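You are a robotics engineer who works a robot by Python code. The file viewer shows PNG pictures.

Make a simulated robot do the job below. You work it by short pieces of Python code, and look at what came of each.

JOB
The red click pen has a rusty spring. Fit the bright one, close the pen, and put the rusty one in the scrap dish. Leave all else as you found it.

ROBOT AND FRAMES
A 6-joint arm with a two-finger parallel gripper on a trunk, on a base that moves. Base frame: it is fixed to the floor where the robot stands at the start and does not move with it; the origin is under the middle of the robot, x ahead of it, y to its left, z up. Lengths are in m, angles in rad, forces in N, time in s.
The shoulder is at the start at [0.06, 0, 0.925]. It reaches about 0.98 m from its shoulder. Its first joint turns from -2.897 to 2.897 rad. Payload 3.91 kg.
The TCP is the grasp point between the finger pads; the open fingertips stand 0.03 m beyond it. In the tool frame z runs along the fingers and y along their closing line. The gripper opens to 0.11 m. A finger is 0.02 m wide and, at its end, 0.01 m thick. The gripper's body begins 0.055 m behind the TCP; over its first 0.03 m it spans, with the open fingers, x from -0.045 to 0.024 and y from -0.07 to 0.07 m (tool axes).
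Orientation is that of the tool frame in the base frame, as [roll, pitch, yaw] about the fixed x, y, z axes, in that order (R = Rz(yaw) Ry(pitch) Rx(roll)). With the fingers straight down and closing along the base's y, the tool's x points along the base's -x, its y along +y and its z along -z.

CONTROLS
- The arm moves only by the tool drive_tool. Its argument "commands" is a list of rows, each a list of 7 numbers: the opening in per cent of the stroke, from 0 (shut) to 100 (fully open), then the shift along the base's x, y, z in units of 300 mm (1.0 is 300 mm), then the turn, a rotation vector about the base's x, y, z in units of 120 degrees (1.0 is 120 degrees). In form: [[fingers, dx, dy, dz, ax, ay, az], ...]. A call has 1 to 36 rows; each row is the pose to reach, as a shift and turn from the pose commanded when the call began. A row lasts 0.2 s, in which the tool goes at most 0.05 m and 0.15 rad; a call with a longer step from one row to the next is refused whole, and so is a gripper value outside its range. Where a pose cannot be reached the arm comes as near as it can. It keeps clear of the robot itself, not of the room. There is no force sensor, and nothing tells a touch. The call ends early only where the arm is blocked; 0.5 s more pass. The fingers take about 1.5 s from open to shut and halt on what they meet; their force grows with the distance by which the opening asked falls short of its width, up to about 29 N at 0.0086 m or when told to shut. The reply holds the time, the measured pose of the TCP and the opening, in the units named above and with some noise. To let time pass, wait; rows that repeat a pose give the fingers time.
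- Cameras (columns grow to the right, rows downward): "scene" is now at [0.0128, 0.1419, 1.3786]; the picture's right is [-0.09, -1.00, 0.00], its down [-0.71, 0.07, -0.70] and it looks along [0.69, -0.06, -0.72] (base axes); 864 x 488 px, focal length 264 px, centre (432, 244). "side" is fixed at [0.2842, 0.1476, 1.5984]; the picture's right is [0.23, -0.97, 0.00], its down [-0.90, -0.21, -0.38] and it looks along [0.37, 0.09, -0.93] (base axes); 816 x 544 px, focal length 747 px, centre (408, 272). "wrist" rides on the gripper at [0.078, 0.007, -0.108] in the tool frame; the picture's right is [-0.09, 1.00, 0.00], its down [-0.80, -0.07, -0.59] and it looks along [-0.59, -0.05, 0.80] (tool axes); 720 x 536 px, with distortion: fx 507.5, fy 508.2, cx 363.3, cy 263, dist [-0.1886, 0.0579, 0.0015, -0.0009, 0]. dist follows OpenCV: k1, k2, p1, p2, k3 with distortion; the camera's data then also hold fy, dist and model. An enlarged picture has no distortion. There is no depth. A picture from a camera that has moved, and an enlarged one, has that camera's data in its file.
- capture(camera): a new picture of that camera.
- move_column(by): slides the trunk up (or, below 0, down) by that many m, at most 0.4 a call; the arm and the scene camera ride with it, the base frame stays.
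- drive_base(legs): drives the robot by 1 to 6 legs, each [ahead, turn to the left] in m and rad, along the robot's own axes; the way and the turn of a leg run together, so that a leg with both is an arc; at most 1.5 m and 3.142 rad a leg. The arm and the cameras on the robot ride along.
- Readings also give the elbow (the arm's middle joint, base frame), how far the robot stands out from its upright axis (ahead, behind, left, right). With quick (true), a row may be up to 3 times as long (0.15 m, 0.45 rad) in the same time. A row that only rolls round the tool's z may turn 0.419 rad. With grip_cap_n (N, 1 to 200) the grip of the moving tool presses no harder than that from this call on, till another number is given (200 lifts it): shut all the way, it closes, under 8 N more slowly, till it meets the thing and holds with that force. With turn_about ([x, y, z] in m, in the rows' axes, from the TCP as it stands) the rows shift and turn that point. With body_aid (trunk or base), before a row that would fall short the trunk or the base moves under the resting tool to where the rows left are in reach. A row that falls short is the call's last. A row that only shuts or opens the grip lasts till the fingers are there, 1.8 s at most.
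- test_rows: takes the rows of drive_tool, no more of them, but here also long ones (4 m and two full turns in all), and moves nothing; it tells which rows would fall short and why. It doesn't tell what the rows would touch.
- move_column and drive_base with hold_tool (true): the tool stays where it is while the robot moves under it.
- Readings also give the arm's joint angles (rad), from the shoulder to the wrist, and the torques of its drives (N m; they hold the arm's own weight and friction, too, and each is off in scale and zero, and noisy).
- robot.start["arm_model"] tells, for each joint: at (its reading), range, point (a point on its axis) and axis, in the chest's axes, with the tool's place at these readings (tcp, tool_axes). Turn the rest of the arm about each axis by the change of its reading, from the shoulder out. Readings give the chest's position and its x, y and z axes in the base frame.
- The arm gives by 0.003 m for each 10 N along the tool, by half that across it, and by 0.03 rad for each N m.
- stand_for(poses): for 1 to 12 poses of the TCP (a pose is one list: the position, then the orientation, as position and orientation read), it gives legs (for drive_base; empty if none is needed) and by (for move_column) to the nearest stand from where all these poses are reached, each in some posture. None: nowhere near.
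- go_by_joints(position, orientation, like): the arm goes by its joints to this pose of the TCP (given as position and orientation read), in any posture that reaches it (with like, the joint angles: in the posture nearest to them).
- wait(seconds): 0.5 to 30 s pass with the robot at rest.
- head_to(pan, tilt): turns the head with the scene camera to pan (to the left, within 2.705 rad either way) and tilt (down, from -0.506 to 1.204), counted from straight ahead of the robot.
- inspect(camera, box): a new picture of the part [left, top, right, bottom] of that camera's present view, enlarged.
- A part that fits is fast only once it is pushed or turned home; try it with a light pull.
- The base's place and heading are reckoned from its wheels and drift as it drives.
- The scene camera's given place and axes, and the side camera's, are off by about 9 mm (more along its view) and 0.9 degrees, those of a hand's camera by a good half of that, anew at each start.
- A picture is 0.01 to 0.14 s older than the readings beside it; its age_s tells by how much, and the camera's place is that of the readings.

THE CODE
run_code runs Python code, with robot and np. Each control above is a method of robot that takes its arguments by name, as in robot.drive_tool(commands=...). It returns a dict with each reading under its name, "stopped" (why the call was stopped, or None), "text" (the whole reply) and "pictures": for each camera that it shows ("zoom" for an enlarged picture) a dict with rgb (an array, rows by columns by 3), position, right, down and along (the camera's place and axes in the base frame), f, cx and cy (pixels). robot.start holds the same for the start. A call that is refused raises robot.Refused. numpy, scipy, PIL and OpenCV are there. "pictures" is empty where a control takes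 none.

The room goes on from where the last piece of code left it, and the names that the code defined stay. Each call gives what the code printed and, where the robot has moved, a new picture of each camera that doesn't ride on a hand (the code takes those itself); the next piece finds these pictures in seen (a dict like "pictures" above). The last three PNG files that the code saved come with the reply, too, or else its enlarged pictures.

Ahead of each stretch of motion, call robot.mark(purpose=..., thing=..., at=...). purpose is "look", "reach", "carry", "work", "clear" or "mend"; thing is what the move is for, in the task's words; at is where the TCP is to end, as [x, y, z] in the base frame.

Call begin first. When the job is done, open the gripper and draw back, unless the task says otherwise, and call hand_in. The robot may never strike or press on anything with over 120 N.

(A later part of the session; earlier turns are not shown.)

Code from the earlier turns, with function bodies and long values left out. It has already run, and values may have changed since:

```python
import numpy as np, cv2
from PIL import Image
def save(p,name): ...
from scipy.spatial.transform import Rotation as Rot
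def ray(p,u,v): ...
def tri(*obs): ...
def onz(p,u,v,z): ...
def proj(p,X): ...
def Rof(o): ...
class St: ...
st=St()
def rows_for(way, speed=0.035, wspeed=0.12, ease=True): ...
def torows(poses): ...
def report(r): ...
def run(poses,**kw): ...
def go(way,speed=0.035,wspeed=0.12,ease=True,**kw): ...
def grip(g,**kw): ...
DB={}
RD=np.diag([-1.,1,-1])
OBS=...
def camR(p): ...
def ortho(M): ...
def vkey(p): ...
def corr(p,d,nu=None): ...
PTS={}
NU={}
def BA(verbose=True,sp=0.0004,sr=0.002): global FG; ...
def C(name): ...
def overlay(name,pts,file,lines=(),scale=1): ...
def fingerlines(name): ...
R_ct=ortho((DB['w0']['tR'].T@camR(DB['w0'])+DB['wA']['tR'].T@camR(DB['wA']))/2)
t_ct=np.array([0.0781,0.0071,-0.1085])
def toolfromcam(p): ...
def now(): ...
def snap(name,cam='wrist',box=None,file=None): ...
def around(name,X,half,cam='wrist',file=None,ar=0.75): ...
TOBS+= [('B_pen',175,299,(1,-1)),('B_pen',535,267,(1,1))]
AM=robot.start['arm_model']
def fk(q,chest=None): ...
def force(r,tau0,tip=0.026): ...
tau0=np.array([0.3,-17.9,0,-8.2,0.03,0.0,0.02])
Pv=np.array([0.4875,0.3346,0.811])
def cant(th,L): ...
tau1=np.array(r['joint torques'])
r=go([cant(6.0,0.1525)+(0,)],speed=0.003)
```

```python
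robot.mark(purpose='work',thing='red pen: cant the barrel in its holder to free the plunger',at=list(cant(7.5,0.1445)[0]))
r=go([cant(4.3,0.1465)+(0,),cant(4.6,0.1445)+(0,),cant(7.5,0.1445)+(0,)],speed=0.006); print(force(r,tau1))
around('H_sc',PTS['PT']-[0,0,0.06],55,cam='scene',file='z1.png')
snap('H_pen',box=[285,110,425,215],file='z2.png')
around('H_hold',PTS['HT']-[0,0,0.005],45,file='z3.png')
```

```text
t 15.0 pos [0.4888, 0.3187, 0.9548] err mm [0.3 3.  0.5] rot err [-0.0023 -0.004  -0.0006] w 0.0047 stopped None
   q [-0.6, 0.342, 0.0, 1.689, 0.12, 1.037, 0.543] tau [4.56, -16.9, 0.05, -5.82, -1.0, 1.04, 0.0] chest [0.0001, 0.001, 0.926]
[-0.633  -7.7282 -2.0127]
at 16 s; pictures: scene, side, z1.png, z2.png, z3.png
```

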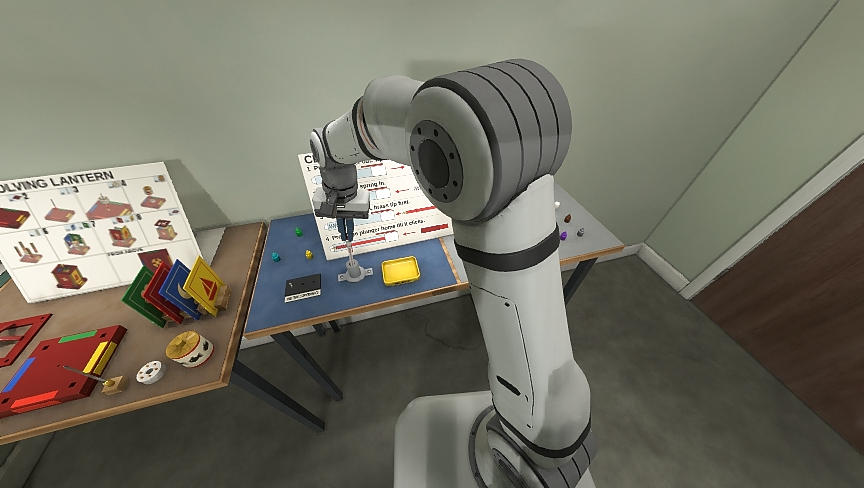

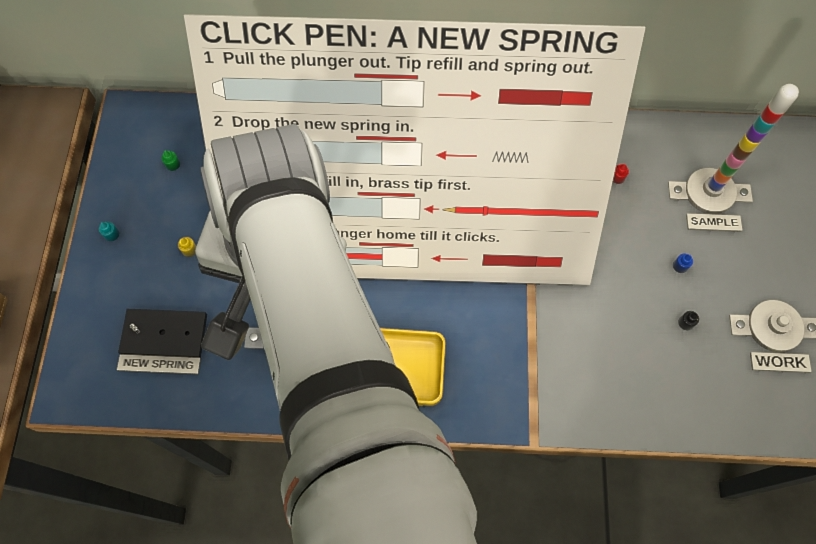

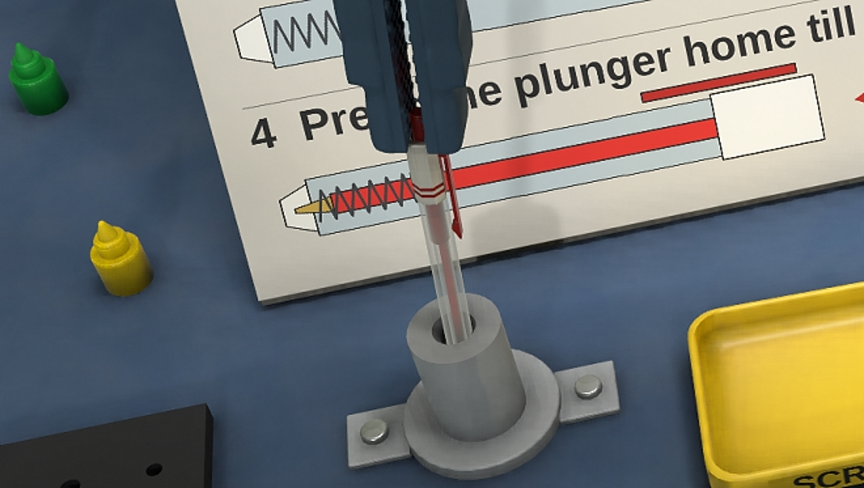

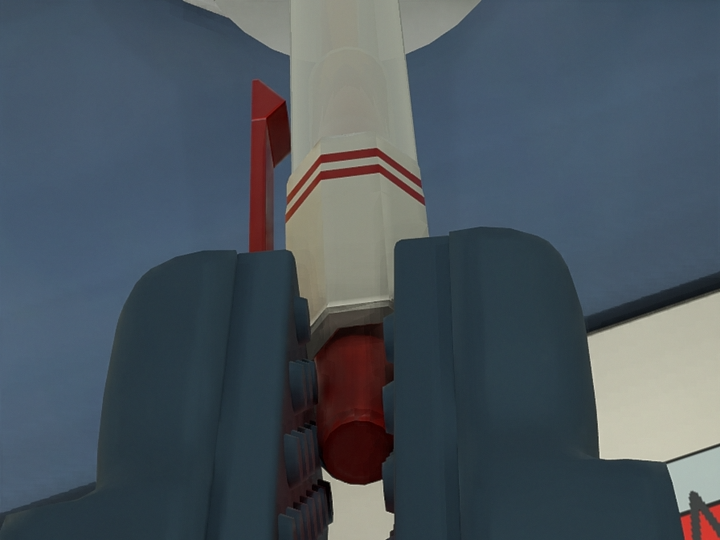

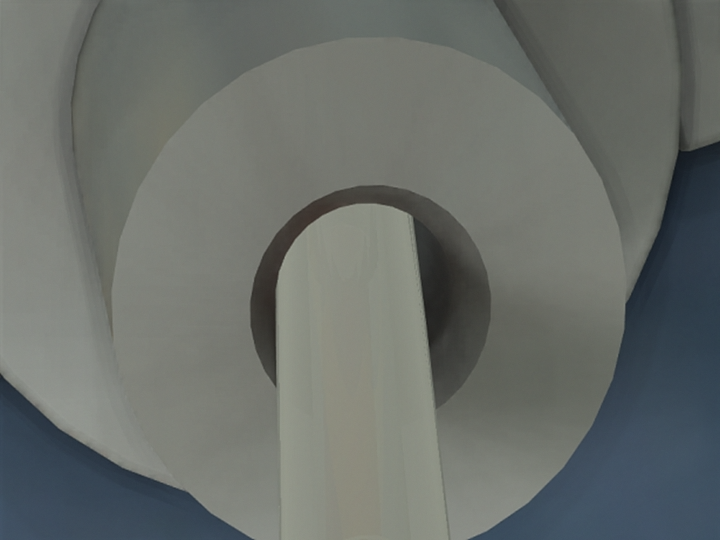

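```python
gp=st.p+st.R[:,2]*0.026
Rx=Rot.from_rotvec([np.radians(6.0),0,0]).as_matrix(); R6=Rx@RD; ax=Rx@np.array([0,0,1.])
p0=gp-R6[:,2]*0.026
robot.mark(purpose='work',thing='plunger of the red pen: pull it out',at=list(p0+ax*0.005))
r=run([(p0,R6,0),(p0+ax*0.002,R6,0),(p0+ax*0.005,R6,0)]); print(force(r,tau1))
around('I_sc',PTS['PT']-[0,0,0.06],55,cam='scene',file='z1.png')
snap('I_pen',box=[285,110,425,215],file='z2.png')
```

```text
t 17.1 pos [0.4886, 0.3192, 0.9555] err mm [ 0.1  3.3 -3.8] rot err [ 0.0099  0.003  -0.0026] w 0.0046 stopped None
   q [-0.6, 0.346, 0.0, 1.679, 0.112, 1.056, 0.552] tau [3.77, -21.46, 0.07, -9.43, -1.03, 0.98, 0.09] chest [0.0005, 0.0009, 0.9258]
[-0.411  -8.4822  7.2924]
at 18 s; pictures: scene, side, z1.png, z2.png
```

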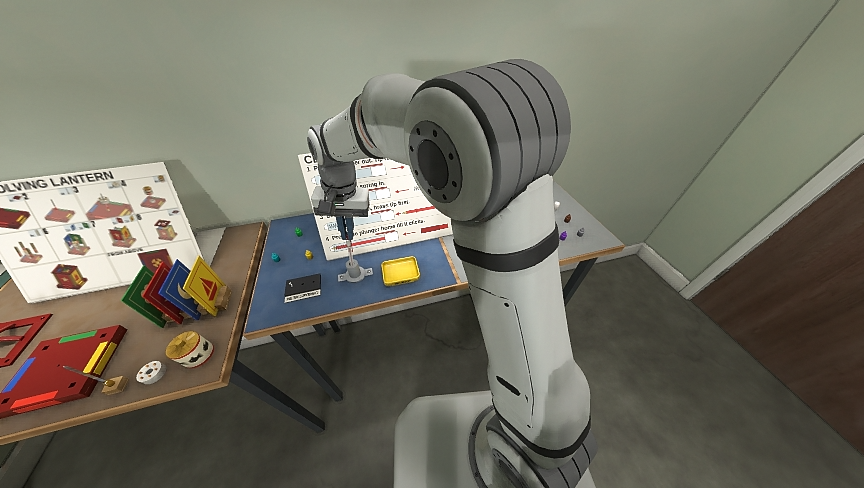

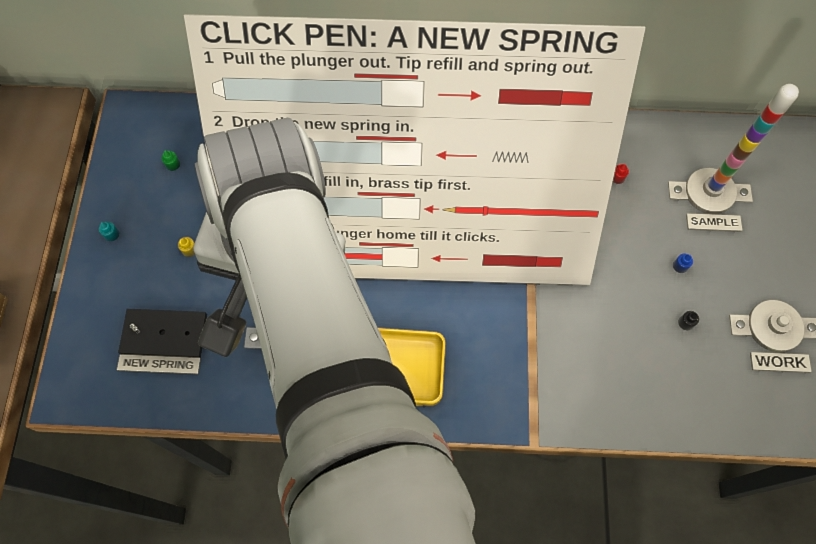

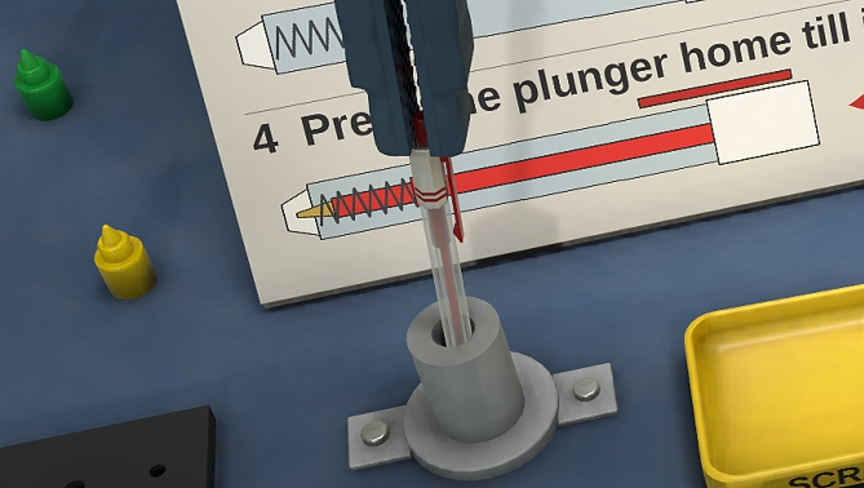

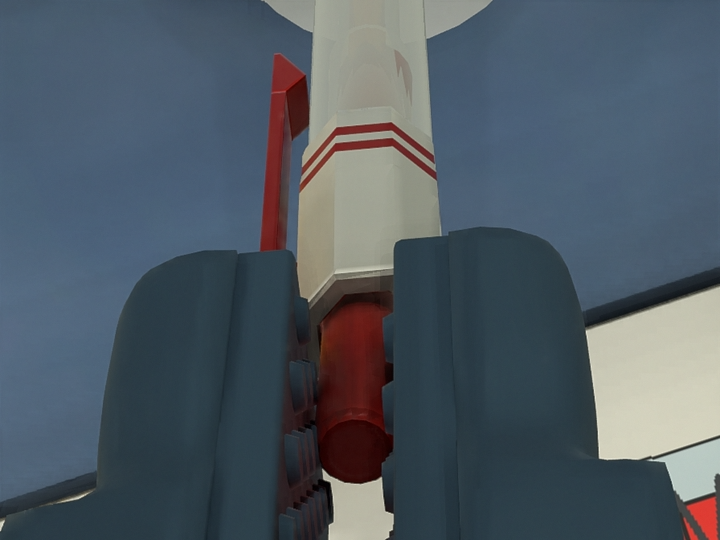

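```python
a=DB['H_pen']['rgb'][0:520,230:480]; b=DB['I_pen']['rgb'][0:520,230:480]; c=snap('I_pen2',box=[285,110,425,215])['rgb'][0:520,230:480]
im=np.hstack([a,b,c]); im=cv2.resize(im,None,fx=1.6,fy=1.6,interpolation=cv2.INTER_CUBIC); im=np.clip((im/255.)**0.7*255,0,255).astype(np.uint8); Image.fromarray(im).save('z1.png')
a=DB['H_sc']['rgb'][80:380,340:540]; b=DB['I_sc']['rgb'][80:380,340:540]
im=np.hstack([a,b]); im=cv2.resize(im,None,fx=3,fy=3,interpolation=cv2.INTER_CUBIC); Image.fromarray(im).save('z2.png')
for k in('H_pen','I_pen','I_pen2'): print(DB[k]['tp'],DB[k]['f'],DB[k]['cx'],DB[k]['cy'],fk(DB[k]['q'],DB[k]['chest'])[0])
```

```text
[0.4885 0.3194 0.9554] 2529.8 402.0 779.4 [0.4885 0.3198 0.9566]
[0.4898 0.3176 0.9592] 2529.8 402.0 779.4 [0.4892 0.3184 0.9575]
[0.4899 0.3176 0.9593] 2529.8 402.0 779.4 [0.4892 0.3184 0.9575]
at 19 s; pictures: z1.png, z2.png
```

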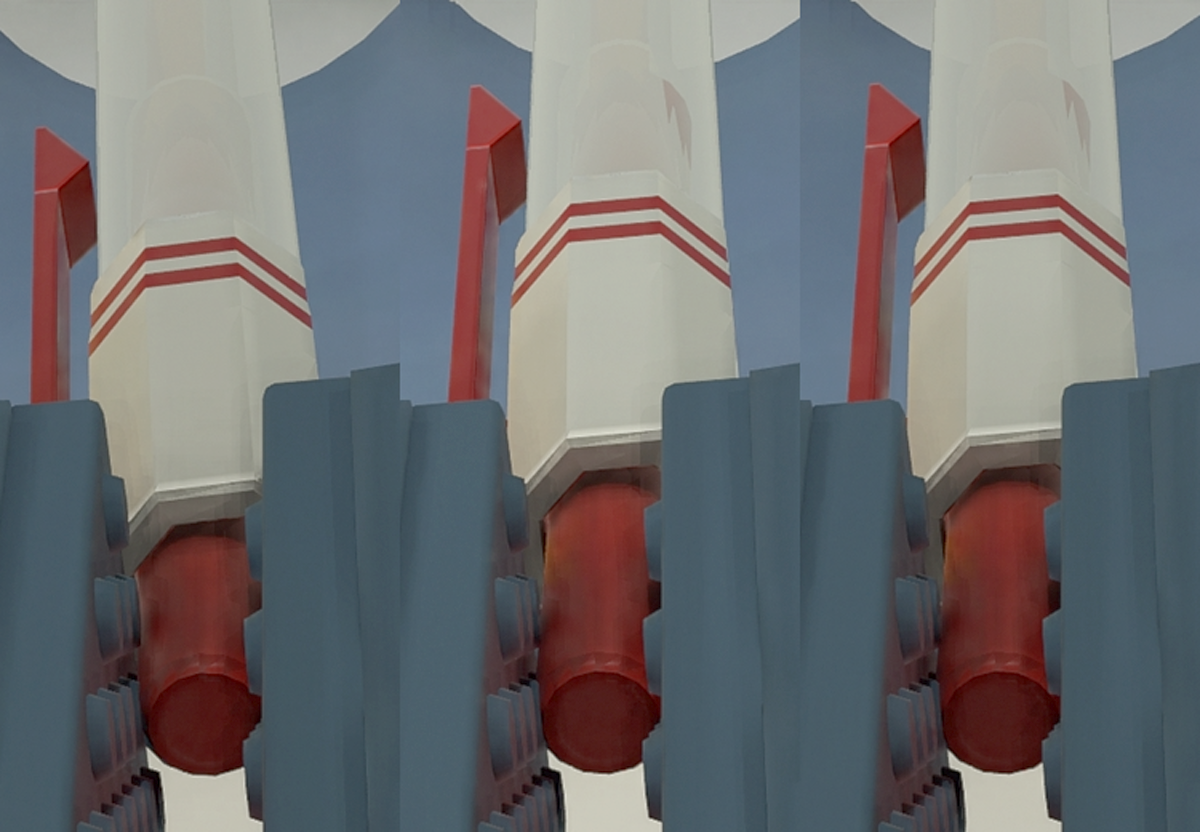

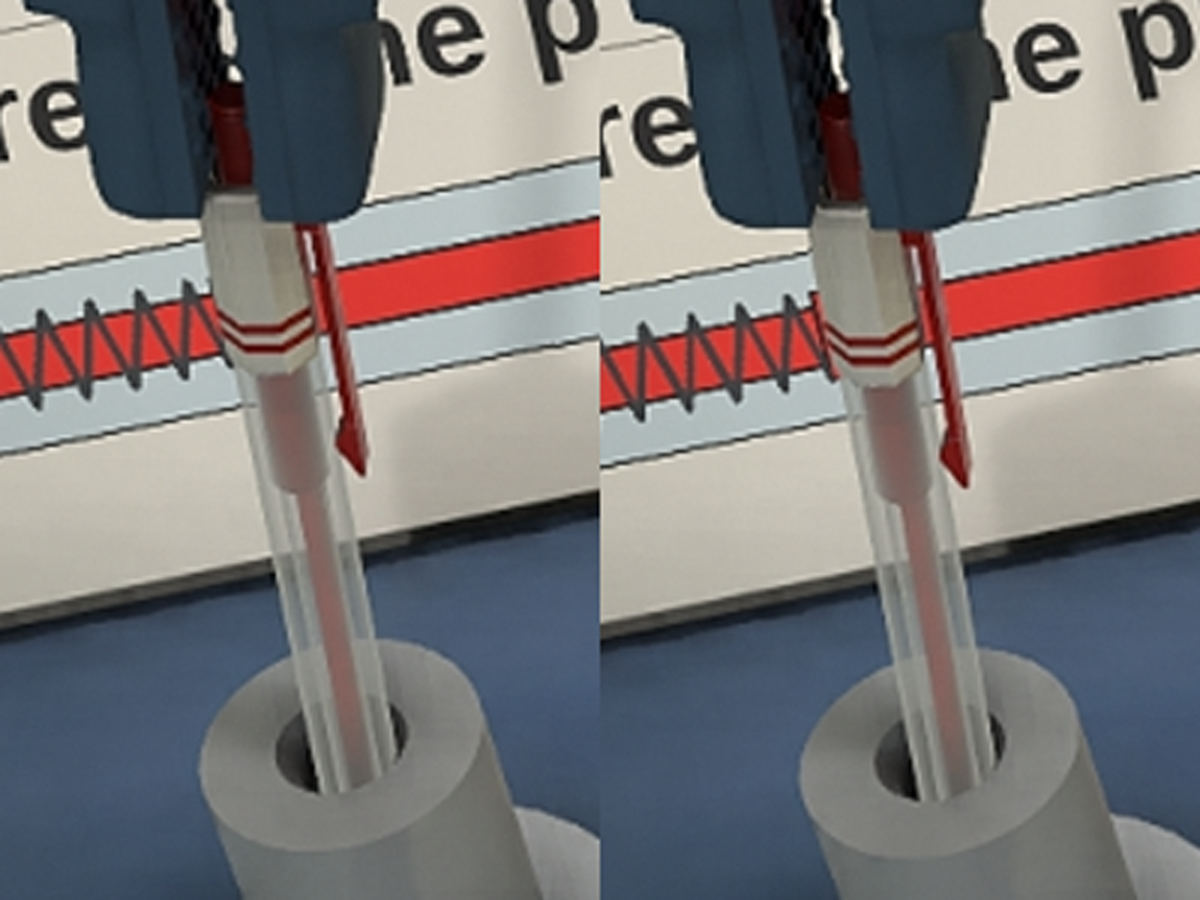

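```python
r=run([(p0+ax*0.008,R6,0)]); print(force(r,tau1))
SCB=[295,215,395,275]
snap('J_sc','scene',SCB,file='z1.png')
snap('J_pen',box=[285,110,425,215],file='z2.png')
```

```text
t 20.1 pos [0.4888, 0.318, 0.9617] err mm [ 0.3  2.4 -0.6] rot err [ 0.0149  0.003  -0.0016] w 0.0047 stopped None
   q [-0.599, 0.34, 0.0, 1.67, 0.113, 1.07, 0.55] tau [1.14, -17.45, 0.28, -8.33, -0.35, 0.52, 0.06] chest [-0.0006, 0.0009, 0.9252]
[-0.5081 -3.6089  0.7704]
at 21 s; pictures: scene, side, z1.png, z2.png
```

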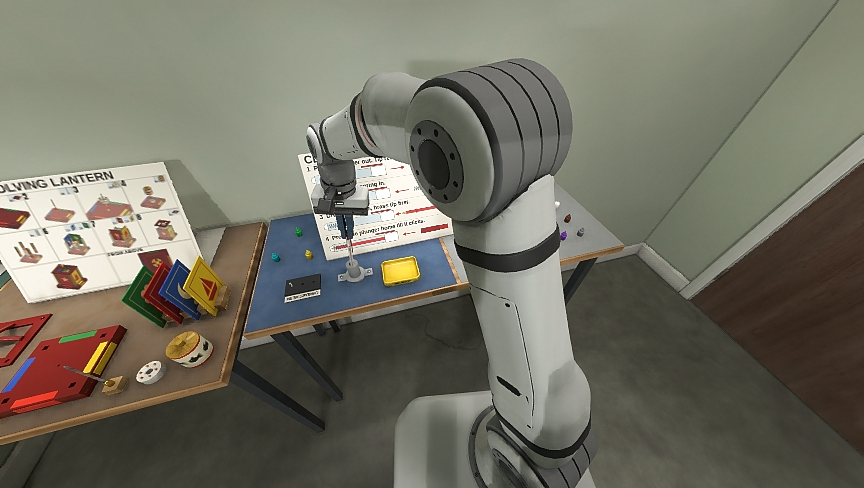

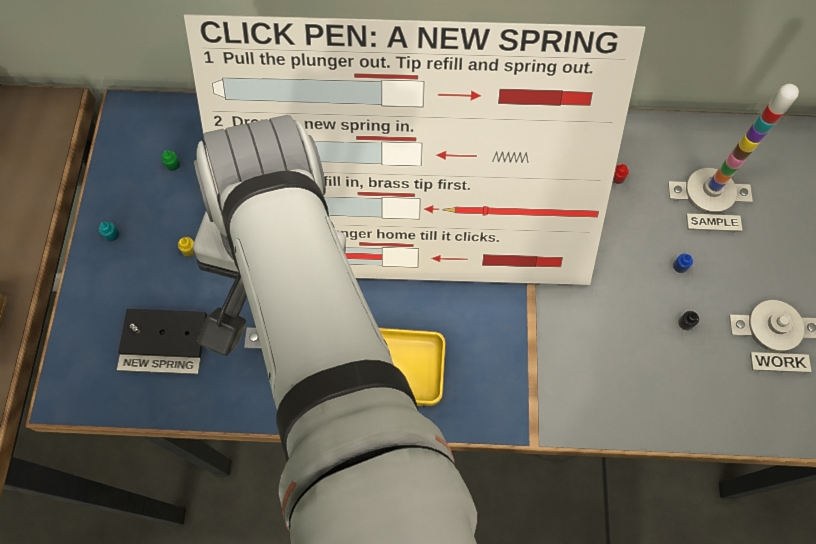

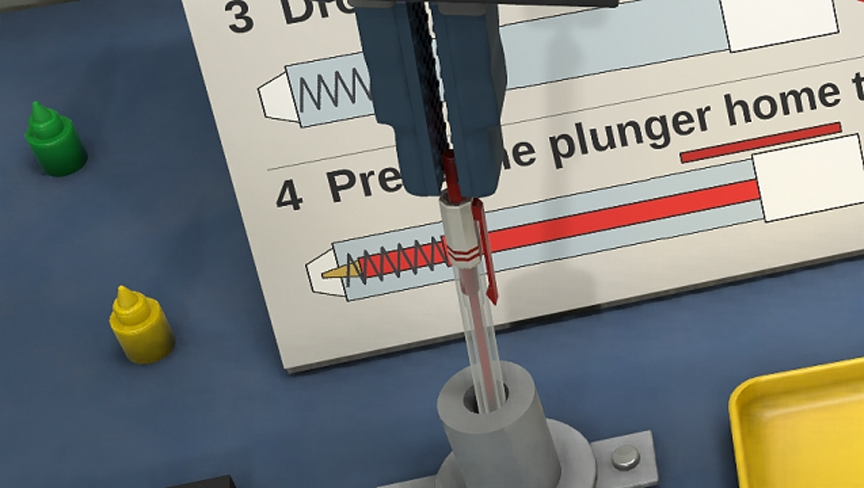

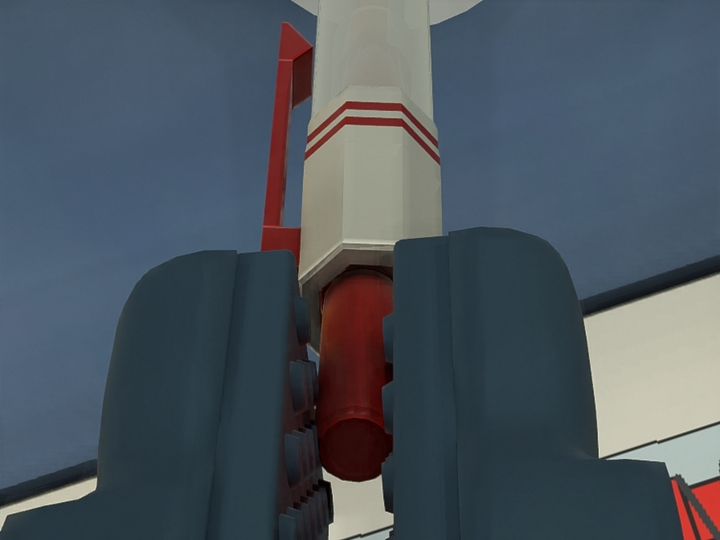

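```python
robot.mark(purpose='work',thing='plunger of the red pen: pull it out',at=list(cant(0.0,0.208)[0]))
r=go([cant(3.0,0.155)+(0,),cant(1.5,0.170)+(0,),cant(0.0,0.208)+(0,)],speed=0.01); print(force(r,tau0)); print(r['text'])
snap('K_sc','scene',[290,205,400,280],file='z1.png')
snap('K_pen',box=[265,40,445,215],file='z2.png')
snap('wK',file='z3.png')
```

```text
t 23.0 pos [0.488, 0.3351, 1.0187] err mm [-0.5  0.5 -0.3] rot err [ 0.0036  0.003  -0.0026] w 0.0046 stopped None
   q [-0.663, 0.363, 0.0, 1.473, 0.003, 1.304, 0.665] tau [0.43, -17.85, 0.35, -8.67, 0.14, 0.07, 0.09] chest [-0.0006, 0.0008, 0.9251]
[-0.45    0.1832  0.8059]
time: 23.0
position: [0.488, 0.3351, 1.0187]
orientation: [3.138, -0.003, 3.139]
width: 0.0046
joint angles: [-0.663, 0.363, 0.0, 1.473, 0.003, 1.304, 0.665]
joint torques: [0.43, -17.85, 0.35, -8.67, 0.14, 0.07, 0.09]
elbow: [0.1987, 0.1097, 1.285]
joints allow a turn about the tool's z of: [2.269, -3.665]
trunk travel left (down, up): [-0.35, 0.26]
robot x, y, heading: [-0.0011, 0.0023, 0.0]
stands out: [0.544, 0.26, 0.391, 0.263]
chest position: [-0.0006, 0.0008, 0.9251]
chest axes: [[1.0, -0.0001, -0.0001], [0.0001, 1.0, 0.0], [0.0001, 0.0, 1.0]]
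head pan, tilt: [-0.093, 0.799]
at 23 s; pictures: scene, side, z1.png, z2.png, z3.png
```

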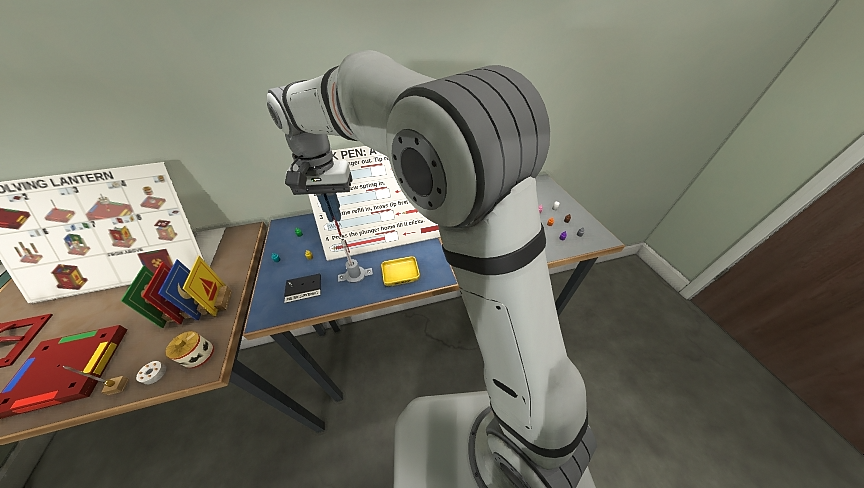

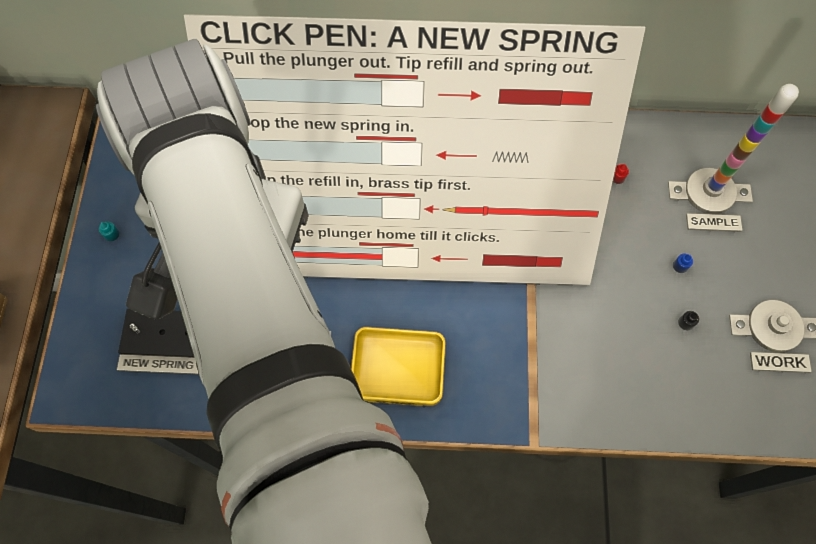

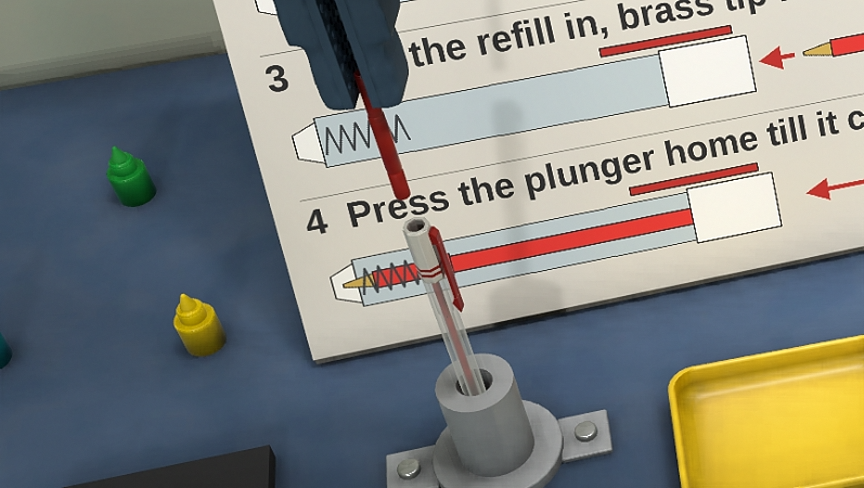

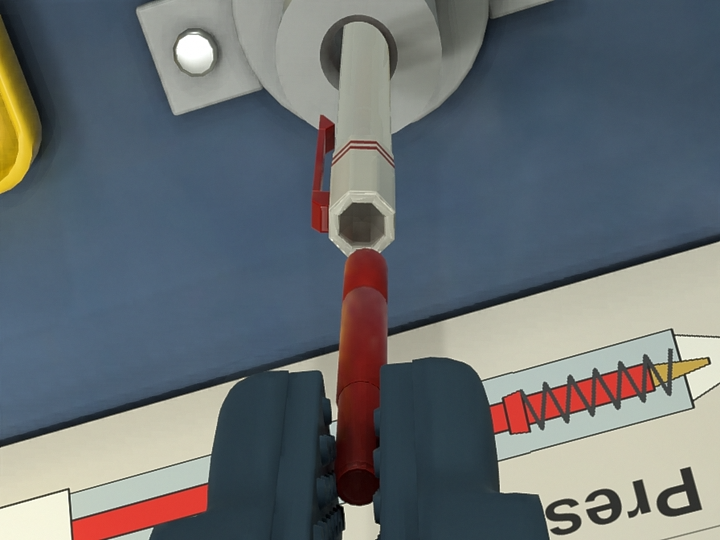

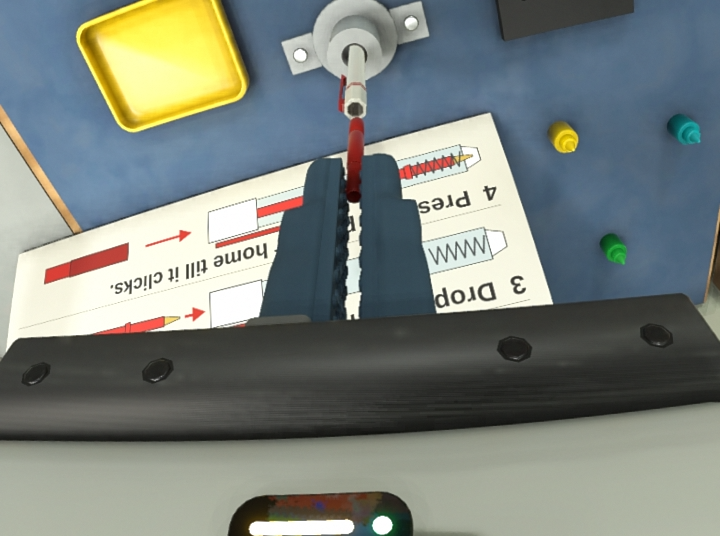

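```python
snap('K_pl',box=[295,90,425,210],file='z1.png')
snap('K_sc2','scene',[305,212,375,252],file='z2.png')
snap('K_side','side',[140,310,210,355],file='z3.png')
for k in('K_pl','K_sc2','K_side'): print(DB[k]['f'],DB[k]['tp'])
```

```text
2201.8 [0.4896 0.336  1.019 ]
3219.9 [0.4896 0.336  1.019 ]
8711.5 [0.4896 0.336  1.019 ]
at 23 s; pictures: z1.png, z2.png, z3.png
```

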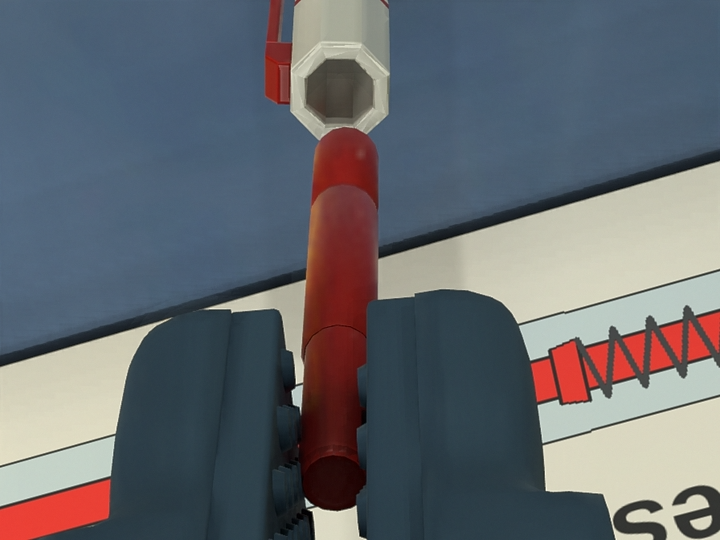

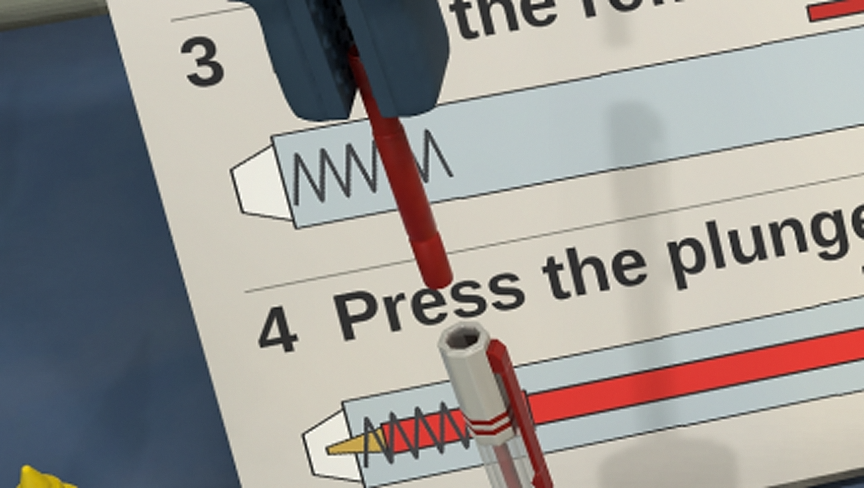

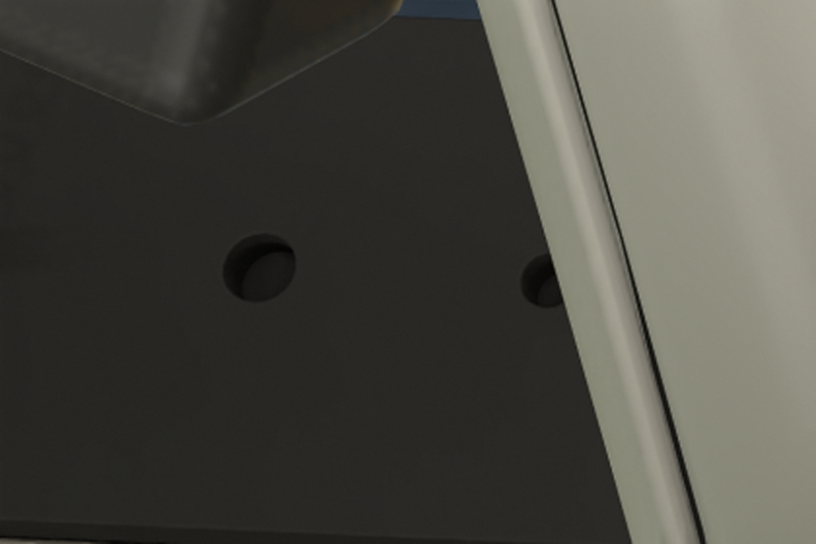

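```python
def fuse(p,off=np.zeros(3)):
    if 'rawtp' not in p: p['rawtp'],p['rawtR']=p['tp'].copy(),p['tR'].copy()
    cp=p['cp']+off
    free=np.linalg.norm((p['rawtp']+p['rp'])/2-cp)<0.002
    p['tp']=0.7*cp+0.15*p['rp']+0.15*p['rawtp'] if free else (p['rp']+p['rawtp'])/2
    p['tR']=ortho(p['rawtR']+p['rR'])
    if p['cam']=='wrist':
        p['position']=p['tp']+p['tR']@t_ct; p['right'],p['down'],p['along']=(p['tR']@R_ct).T
early=[k for k in DB if k in('w0','z8','z1','z2','z3','z5','z7','g1','g3','S0','z4','z6','g2','SC0','f0L','f0R','wA','wB') or k[:2] in('A_','B_')]
for k in DB: fuse(DB[k],np.array([0.0005,0.0004,0.0004]) if k in early else np.zeros(3))
_snap=snap
def snap(name,cam='wrist',box=None,file=None):
    p=_snap(name,cam,box,file); fuse(p); return p
def vkey(p): return tuple(float(x) for x in np.round(p['cp'],5))+tuple(float(x) for x in np.round(p['cR'].ravel(),3))+tuple(float(x) for x in p['rp'])
OBS['RB'].append(('K_pen',195,53)); OBS['HT'].append(('K_pen',359,53)); OBS['P4'].append(('K_pen',174,115)); OBS['P3'].append(('K_pen',136,7))
TOBS+=[('K_pl',279,309,(1,-1)),('K_pl',367,301,(1,1))]
OBS['H2'].append(('K_side',259.5,267.5))
NU.clear(); BA(sp=0.0005,sr=0.001)
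def intool(name,X): 
    p=DB[name]; nu=NU.get(vkey(p),np.zeros(6)); R=Rot.from_rotvec(nu[3:]).as_matrix()@p['tR']; return R.T@(X-p['tp']-nu[:3])
X,e=tri((C('K_pl'),347,155),(C('K_sc2'),437,277)); print('tip',X,e,intool('K_pl',X))
X,e=tri((C('K_pl'),332,482),(C('K_sc2'),355,58)); print('top',X,e,intool('K_pl',X))
X,e=tri((C('K_pl'),340,89),(C('K_sc2'),464,339)); print('mouth',X,e)
overlay('K_sc2',[],'z1.png',fingerlines('K_sc2'))
```

```text
fres f0L [0.1 1.5]
  fres f0L [ 0.5 -1.9]
  fres f0R [ 0.1 -0.9]
  fres f0R [0.4 2.3]
  fres A_f [-1.4  0.1]
  fres A_f [ 0.3 -0.5]
  fres B_pen [ 0.1 -0.4]
  fres B_pen [-1.2  0.7]
  fres K_pl [ 1.  -0.7]
  fres K_pl [ 0.1 -0.2]
cost 14.487572941597488 n 209 99
wrist [ 0.002   0.0044  0.0001 -0.0038  0.0026  0.0025] sd [0.0006 0.0007 0.0008 0.0037 0.0036 0.0018]
side [-0.0011  0.0041  0.0062 -0.0071  0.0016  0.0031] sd [0.0029 0.003  0.0028 0.0043 0.0039 0.0023]
scene [-0.004   0.0032 -0.0026  0.0015 -0.0184 -0.0008] sd [0.0034 0.0036 0.0036 0.0051 0.0052 0.0039]
FG [0.0098 0.0007 0.03  ]
LB [0.4799 0.3718 0.7855] sd [0.0009 0.0007 0.0017]
RB [0.4938 0.2971 0.7861] sd [0.0009 0.0007 0.0018]
H3 [0.466  0.4443 0.7904] sd [0.001  0.0008 0.0018]
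H2 [0.4608 0.4719 0.7902] sd [0.001  0.0011 0.0025]
ST [0.4559 0.4994 0.808 ] sd [0.001  0.0013 0.0026]
PT [0.4879 0.3307 0.9342] sd [0.0009 0.0003 0.0015]
HT [0.4864 0.3344 0.8315] sd [0.0008 0.0006 0.0016]
LC [0.4264 0.4199 0.7828] sd [0.0009 0.0007 0.0018]
B1 [0.4437 0.4228 0.7905] sd [0.0009 0.0008 0.0018]
B2 [0.4947 0.4328 0.7895] sd [0.0012 0.001  0.0024]
B3 [0.4776 0.5203 0.7912] sd [0.0012 0.0015 0.0028]
P1 [0.4663 0.3792 0.7833] sd [0.0009 0.0007 0.0017]
P2 [0.4892 0.3834 0.784 ] sd [0.0009 0.0007 0.0017]
P3 [0.4842 0.2853 0.783 ] sd [0.0009 0.0007 0.0017]
P4 [0.507  0.2896 0.7838] sd [0.001  0.0008 0.0018]
MV [0.4843 0.3318 0.9238] sd [0.0009 0.0004 0.0018]
CT [0.4869 0.325  0.8769] sd [0.0008 0.0005 0.0015]
RV [0.4824 0.3326 0.9042] sd [0.0009 0.0004 0.0018]
nu (0.3264, 0.3431, 0.9358) [-0.      0.      0.0001 -0.     -0.0001  0.0001]
nu (0.44, 0.337, 1.0) [-0.0003 -0.0002  0.0001  0.0003  0.0006 -0.0002]
nu (0.487, 0.331, 0.975) [ 0.     -0.0003 -0.0002 -0.0006 -0.0003  0.0001]
nu (0.4885, 0.3346, 1.019) [ 0.0003  0.0004 -0.      0.0003 -0.0003  0.0001]
tip [0.4872 0.336  0.94  ] [0.0, 0.0] [0.0015 0.0005 0.079 ]
top [0.4878 0.3358 0.9967] [0.0011, 0.0011] [0.001  0.0005 0.0223]
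mouth [0.4874 0.3353 0.9224] [0.0001, 0.0001]
at 23 s; pictures: z1.png
```

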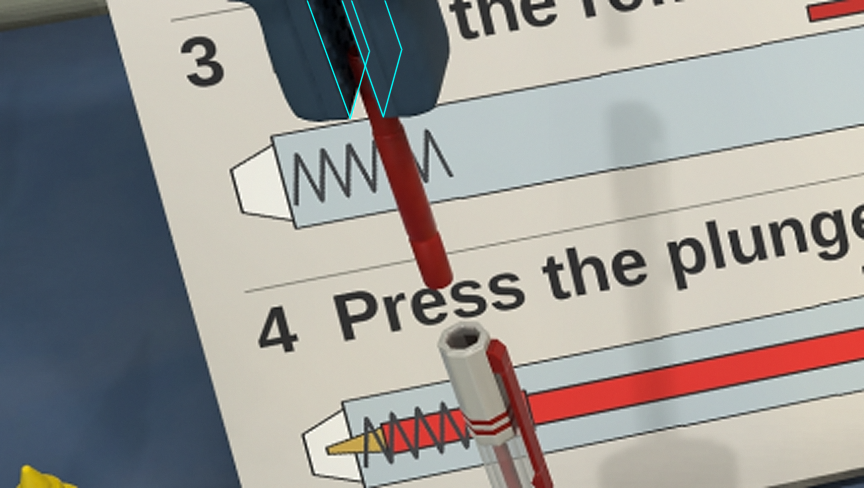

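```python
tipT=np.array([0.0015,0.0005,0.079])
tgt=PTS['H2']-RD@tipT
robot.mark(purpose='carry',thing='plunger, to the middle hole of the block',at=list(tgt-[0,0,0.005]))
r=go([((0.481,0.372,1.012),RD,0),((0.468,0.445,0.95),RD,0),(tgt+[0,0,0.035],RD,0),(tgt+[0,0,0.008],RD,0)],speed=0.035)
around('L_h',PTS['H2']+[0,0,0.006],65,file='z1.png')
around('L_sc',PTS['H2']+[0,0,0.02],36,cam='scene',file='z2.png')
snap('wL',file='z3.png')
```

```text
t 25.4 pos [0.4616, 0.471, 0.8778] err mm [-0.7 -0.4  0.6] rot err [ 0.0036  0.003  -0.0026] w 0.0046 stopped None
   q [-0.864, 0.654, 0.0, 1.393, 0.005, 1.093, 0.866] tau [0.96, -23.01, 0.27, -8.41, 0.05, 0.13, 0.02] chest [-0.0006, 0.0008, 0.9251]
at 25 s; pictures: scene, side, z1.png, z2.png, z3.png
```

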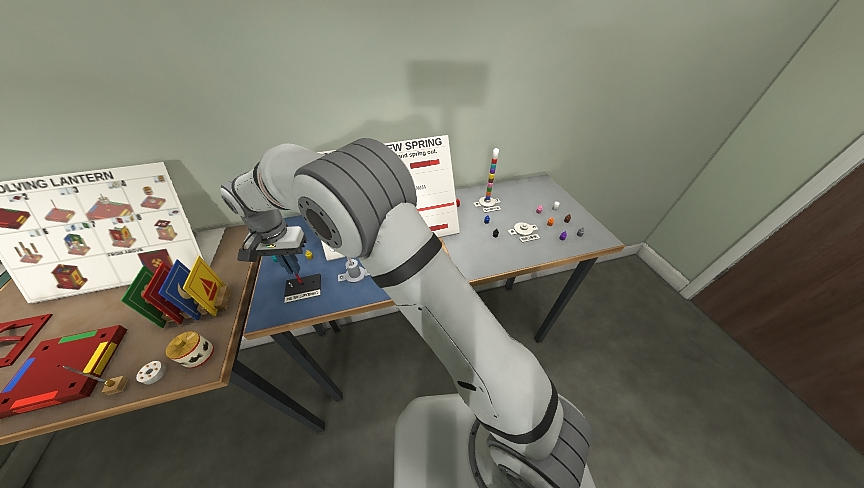

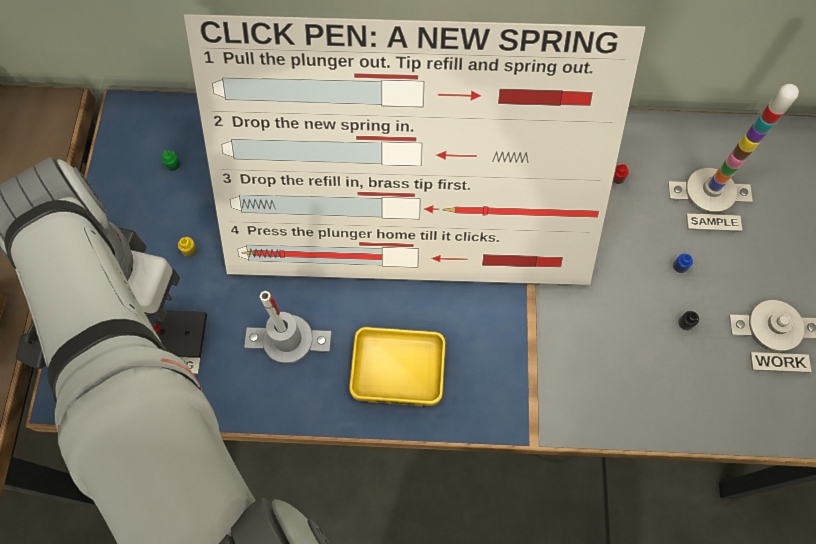

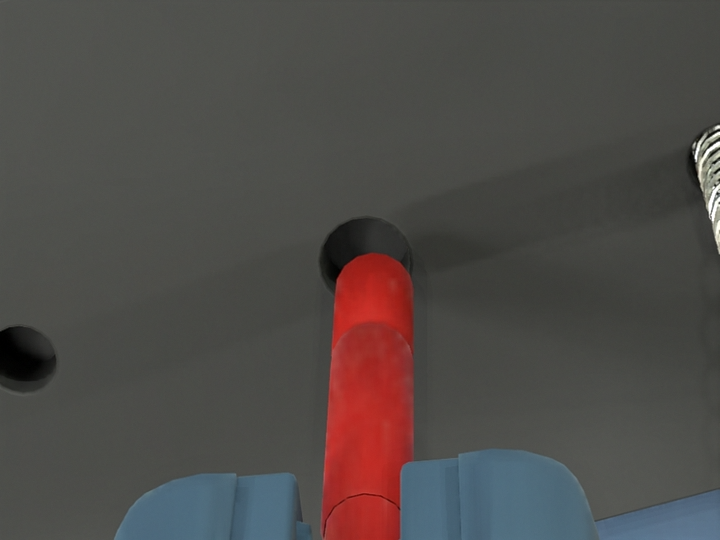

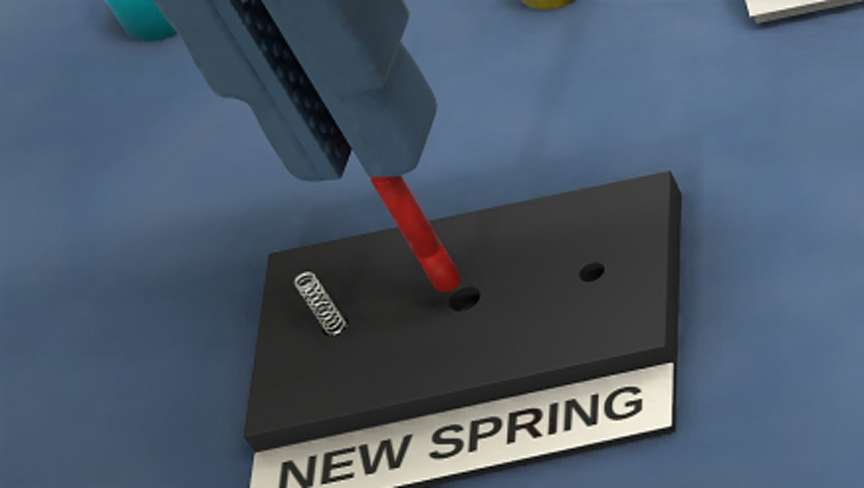

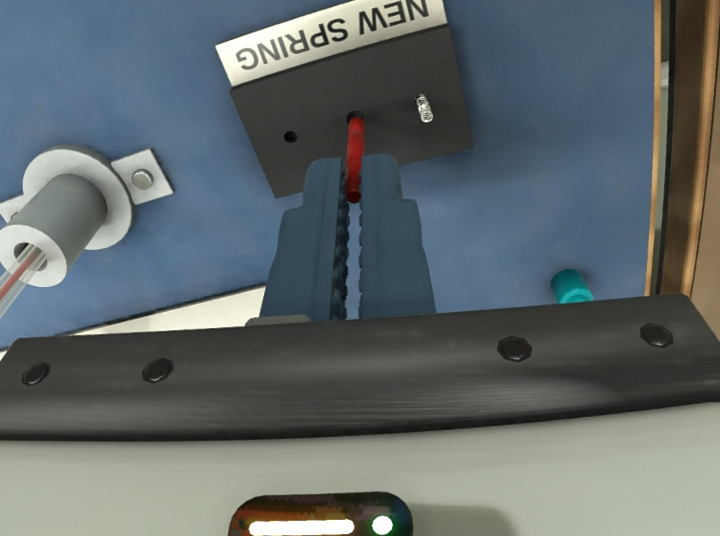

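```python
snap('L_blk',box=[210,10,480,210],file='z1.png')
snap('L_hold',box=[0,135,200,295],file='z2.png')
snap('L_spr',box=[365,60,485,150],file='z3.png')
```

```text
at 25 s; pictures: z1.png, z2.png, z3.png
```

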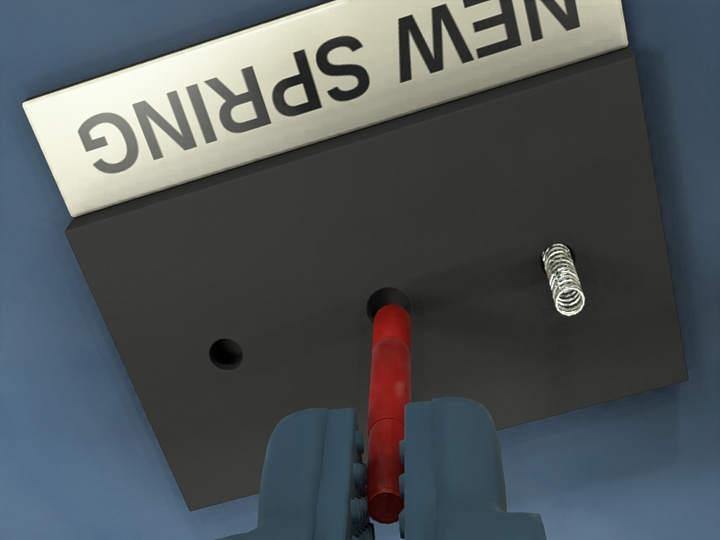

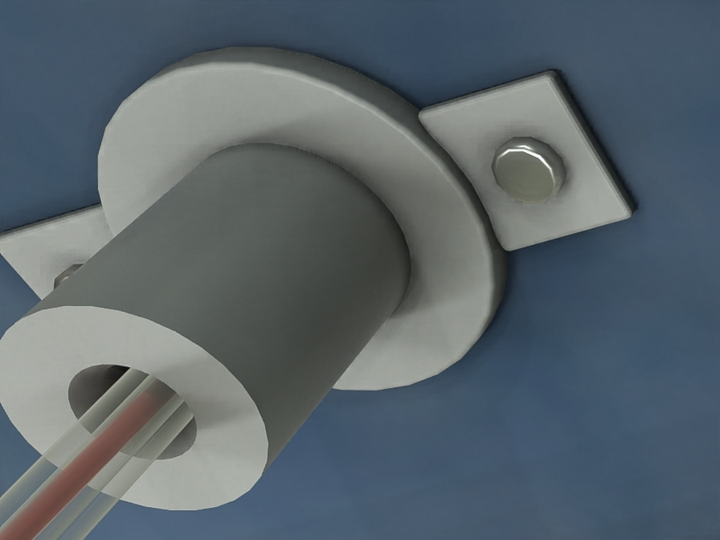

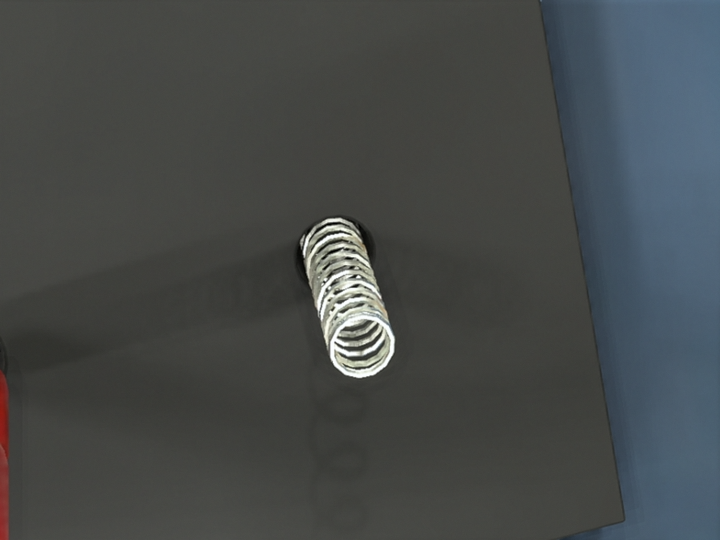

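```python
OBS['H2']+= [('L_h',365.5,258.5)]; OBS['H3']+=[('L_blk',226,354)]; OBS['ST']+=[('L_spr',362,346)]
OBS['LC']+=[('L_blk',23,103)]; OBS['B1']+=[('L_blk',65,231)]; OBS['B2']+=[('L_blk',190,511)]; OBS['B3']+=[('L_blk',688,379)]
OBS['LB']+=[('L_hold',524,174)]; OBS['P1']+=[('L_hold',552,70)]; OBS['P2']+=[('L_hold',633,216)]; OBS['HT']+=[('L_hold',133,412)]
BA(sp=0.0005,sr=0.001)
p=C('L_h'); 
for z in (0.077,0.079,0.081):
    o,d=ray(p,374.5,286); a=intool('L_h',o); b=intool('L_h',o+d)-a; print('tip in tool',a+b*(z-a[2])/b[2])
print('hole in tool',intool('L_h',PTS['H2']))
X,e=tri((C('L_h'),374.5,286),(C('L_sc'),447,281)); print('tip',X,e,intool('L_h',X))
X,e=tri((C('L_h'),365.5,258.5),(C('L_sc'),464,298.5)); print('hole',X,e,intool('L_h',X))
```

```text
fres f0L [0.2 2.1]
  fres f0L [ 1.1 -1.6]
  fres f0R [ 0.3 -1.5]
  fres f0R [0.7 1.8]
  fres A_f [-1.5  0.2]
  fres A_f [ 0.1 -0.5]
  fres B_pen [-0.1 -0.3]
  fres B_pen [-1.5  0.6]
  fres K_pl [ 0.7 -0.6]
  fres K_pl [-0.1 -0.2]
cost 20.5742697997454 n 237 105
wrist [ 0.0022  0.0041  0.0001 -0.0058  0.0015  0.0029] sd [0.0005 0.0006 0.0008 0.0032 0.0029 0.0017]
side [-0.0012  0.0045  0.0071 -0.0062  0.0018  0.0026] sd [0.0026 0.0025 0.0025 0.0037 0.0036 0.002 ]
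scene [-0.0041  0.0043 -0.0014  0.0032 -0.0186 -0.0003] sd [0.0032 0.0035 0.0034 0.0049 0.0049 0.0034]
FG [0.0098 0.0007 0.03  ]
LB [0.4799 0.3714 0.787 ] sd [0.0007 0.0005 0.0012]
RB [0.494  0.297  0.7866] sd [0.0008 0.0006 0.0015]
H3 [0.4663 0.444  0.7907] sd [0.0007 0.0005 0.0014]
H2 [0.461  0.4714 0.7908] sd [0.0007 0.0005 0.0014]
ST [0.456  0.4987 0.8088] sd [0.0007 0.0005 0.0016]
PT [0.4882 0.3307 0.9341] sd [0.0007 0.0003 0.0013]
HT [0.4869 0.3343 0.8314] sd [0.0006 0.0005 0.0011]
LC [0.4266 0.4194 0.7837] sd [0.0006 0.0005 0.0013]
B1 [0.4442 0.4227 0.7904] sd [0.0007 0.0005 0.0013]
B2 [0.4948 0.4322 0.7905] sd [0.0008 0.0005 0.0014]
B3 [0.4779 0.5199 0.7914] sd [0.0009 0.0007 0.0018]
P1 [0.4666 0.379  0.7833] sd [0.0007 0.0005 0.0012]
P2 [0.4896 0.3833 0.7841] sd [0.0007 0.0005 0.0012]
P3 [0.4845 0.2852 0.7834] sd [0.0008 0.0006 0.0014]
P4 [0.5072 0.2895 0.7843] sd [0.0008 0.0006 0.0016]
MV [0.4845 0.3318 0.9237] sd [0.0008 0.0003 0.0016]
CT [0.4872 0.3248 0.877 ] sd [0.0006 0.0004 0.0013]
RV [0.4826 0.3325 0.9042] sd [0.0008 0.0003 0.0016]
nu (0.3264, 0.3431, 0.9358) [ 0.0001  0.      0.0002 -0.     -0.0002  0.0001]
nu (0.44, 0.337, 1.0) [-0.0002 -0.0002  0.      0.0001  0.0006  0.0002]
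nu (0.46234, 0.47142, 0.87724) [-0.0003  0.0001 -0.0001  0.0003 -0.0001 -0.0008]
nu (0.487, 0.331, 0.975) [ 0.0001 -0.0003 -0.0001 -0.0007 -0.0001  0.0002]
nu (0.4885, 0.3346, 1.019) [ 0.0003  0.0003  0.      0.0003 -0.0002  0.    ]
tip in tool [0.0022 0.0004 0.077 ]
tip in tool [0.0014 0.0003 0.079 ]
tip in tool [0.0006 0.0002 0.081 ]
hole in tool [ 0.0006 -0.0004  0.0865]
tip [0.46   0.4722 0.7994] [0.0001, 0.0001] [0.0017 0.0003 0.0779]
hole [0.4608 0.4714 0.7916] [0.0001, 0.0001] [ 0.0009 -0.0005  0.0858]
at 25 s; pictures: none, as the robot has not moved
```

```python
tauL=np.array(r['joint torques'])
q0=st.p+np.array([0.0008,-0.0007,0])
robot.mark(purpose='carry',thing='plunger, into the middle hole of the block',at=list(q0-[0,0,0.0128]))
r=go([(q0-[0,0,0.004],RD,0),(q0-[0,0,0.0128],RD,0)],speed=0.005); print(force(r,tauL,0.079))
around('M_h',PTS['H2']+[0,0,0.012],65,file='z1.png')
around('M_sc',PTS['H2']+[0,0,0.02],36,cam='scene',file='z2.png')
```

```text
t 26.6 pos [0.4643, 0.4712, 0.8644] err mm [ 1.2  0.5 -0. ] rot err [ 0.0036  0.003  -0.0026] w 0.0046 stopped None
   q [-0.862, 0.667, 0.0, 1.407, 0.003, 1.066, 0.864] tau [1.07, -22.5, 0.1, -8.06, 0.07, 0.01, 0.05] chest [-0.0005, 0.0008, 0.9251]
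[ 0.2205  0.3451 -1.2102]
at 27 s; pictures: scene, side, z1.png, z2.png
```

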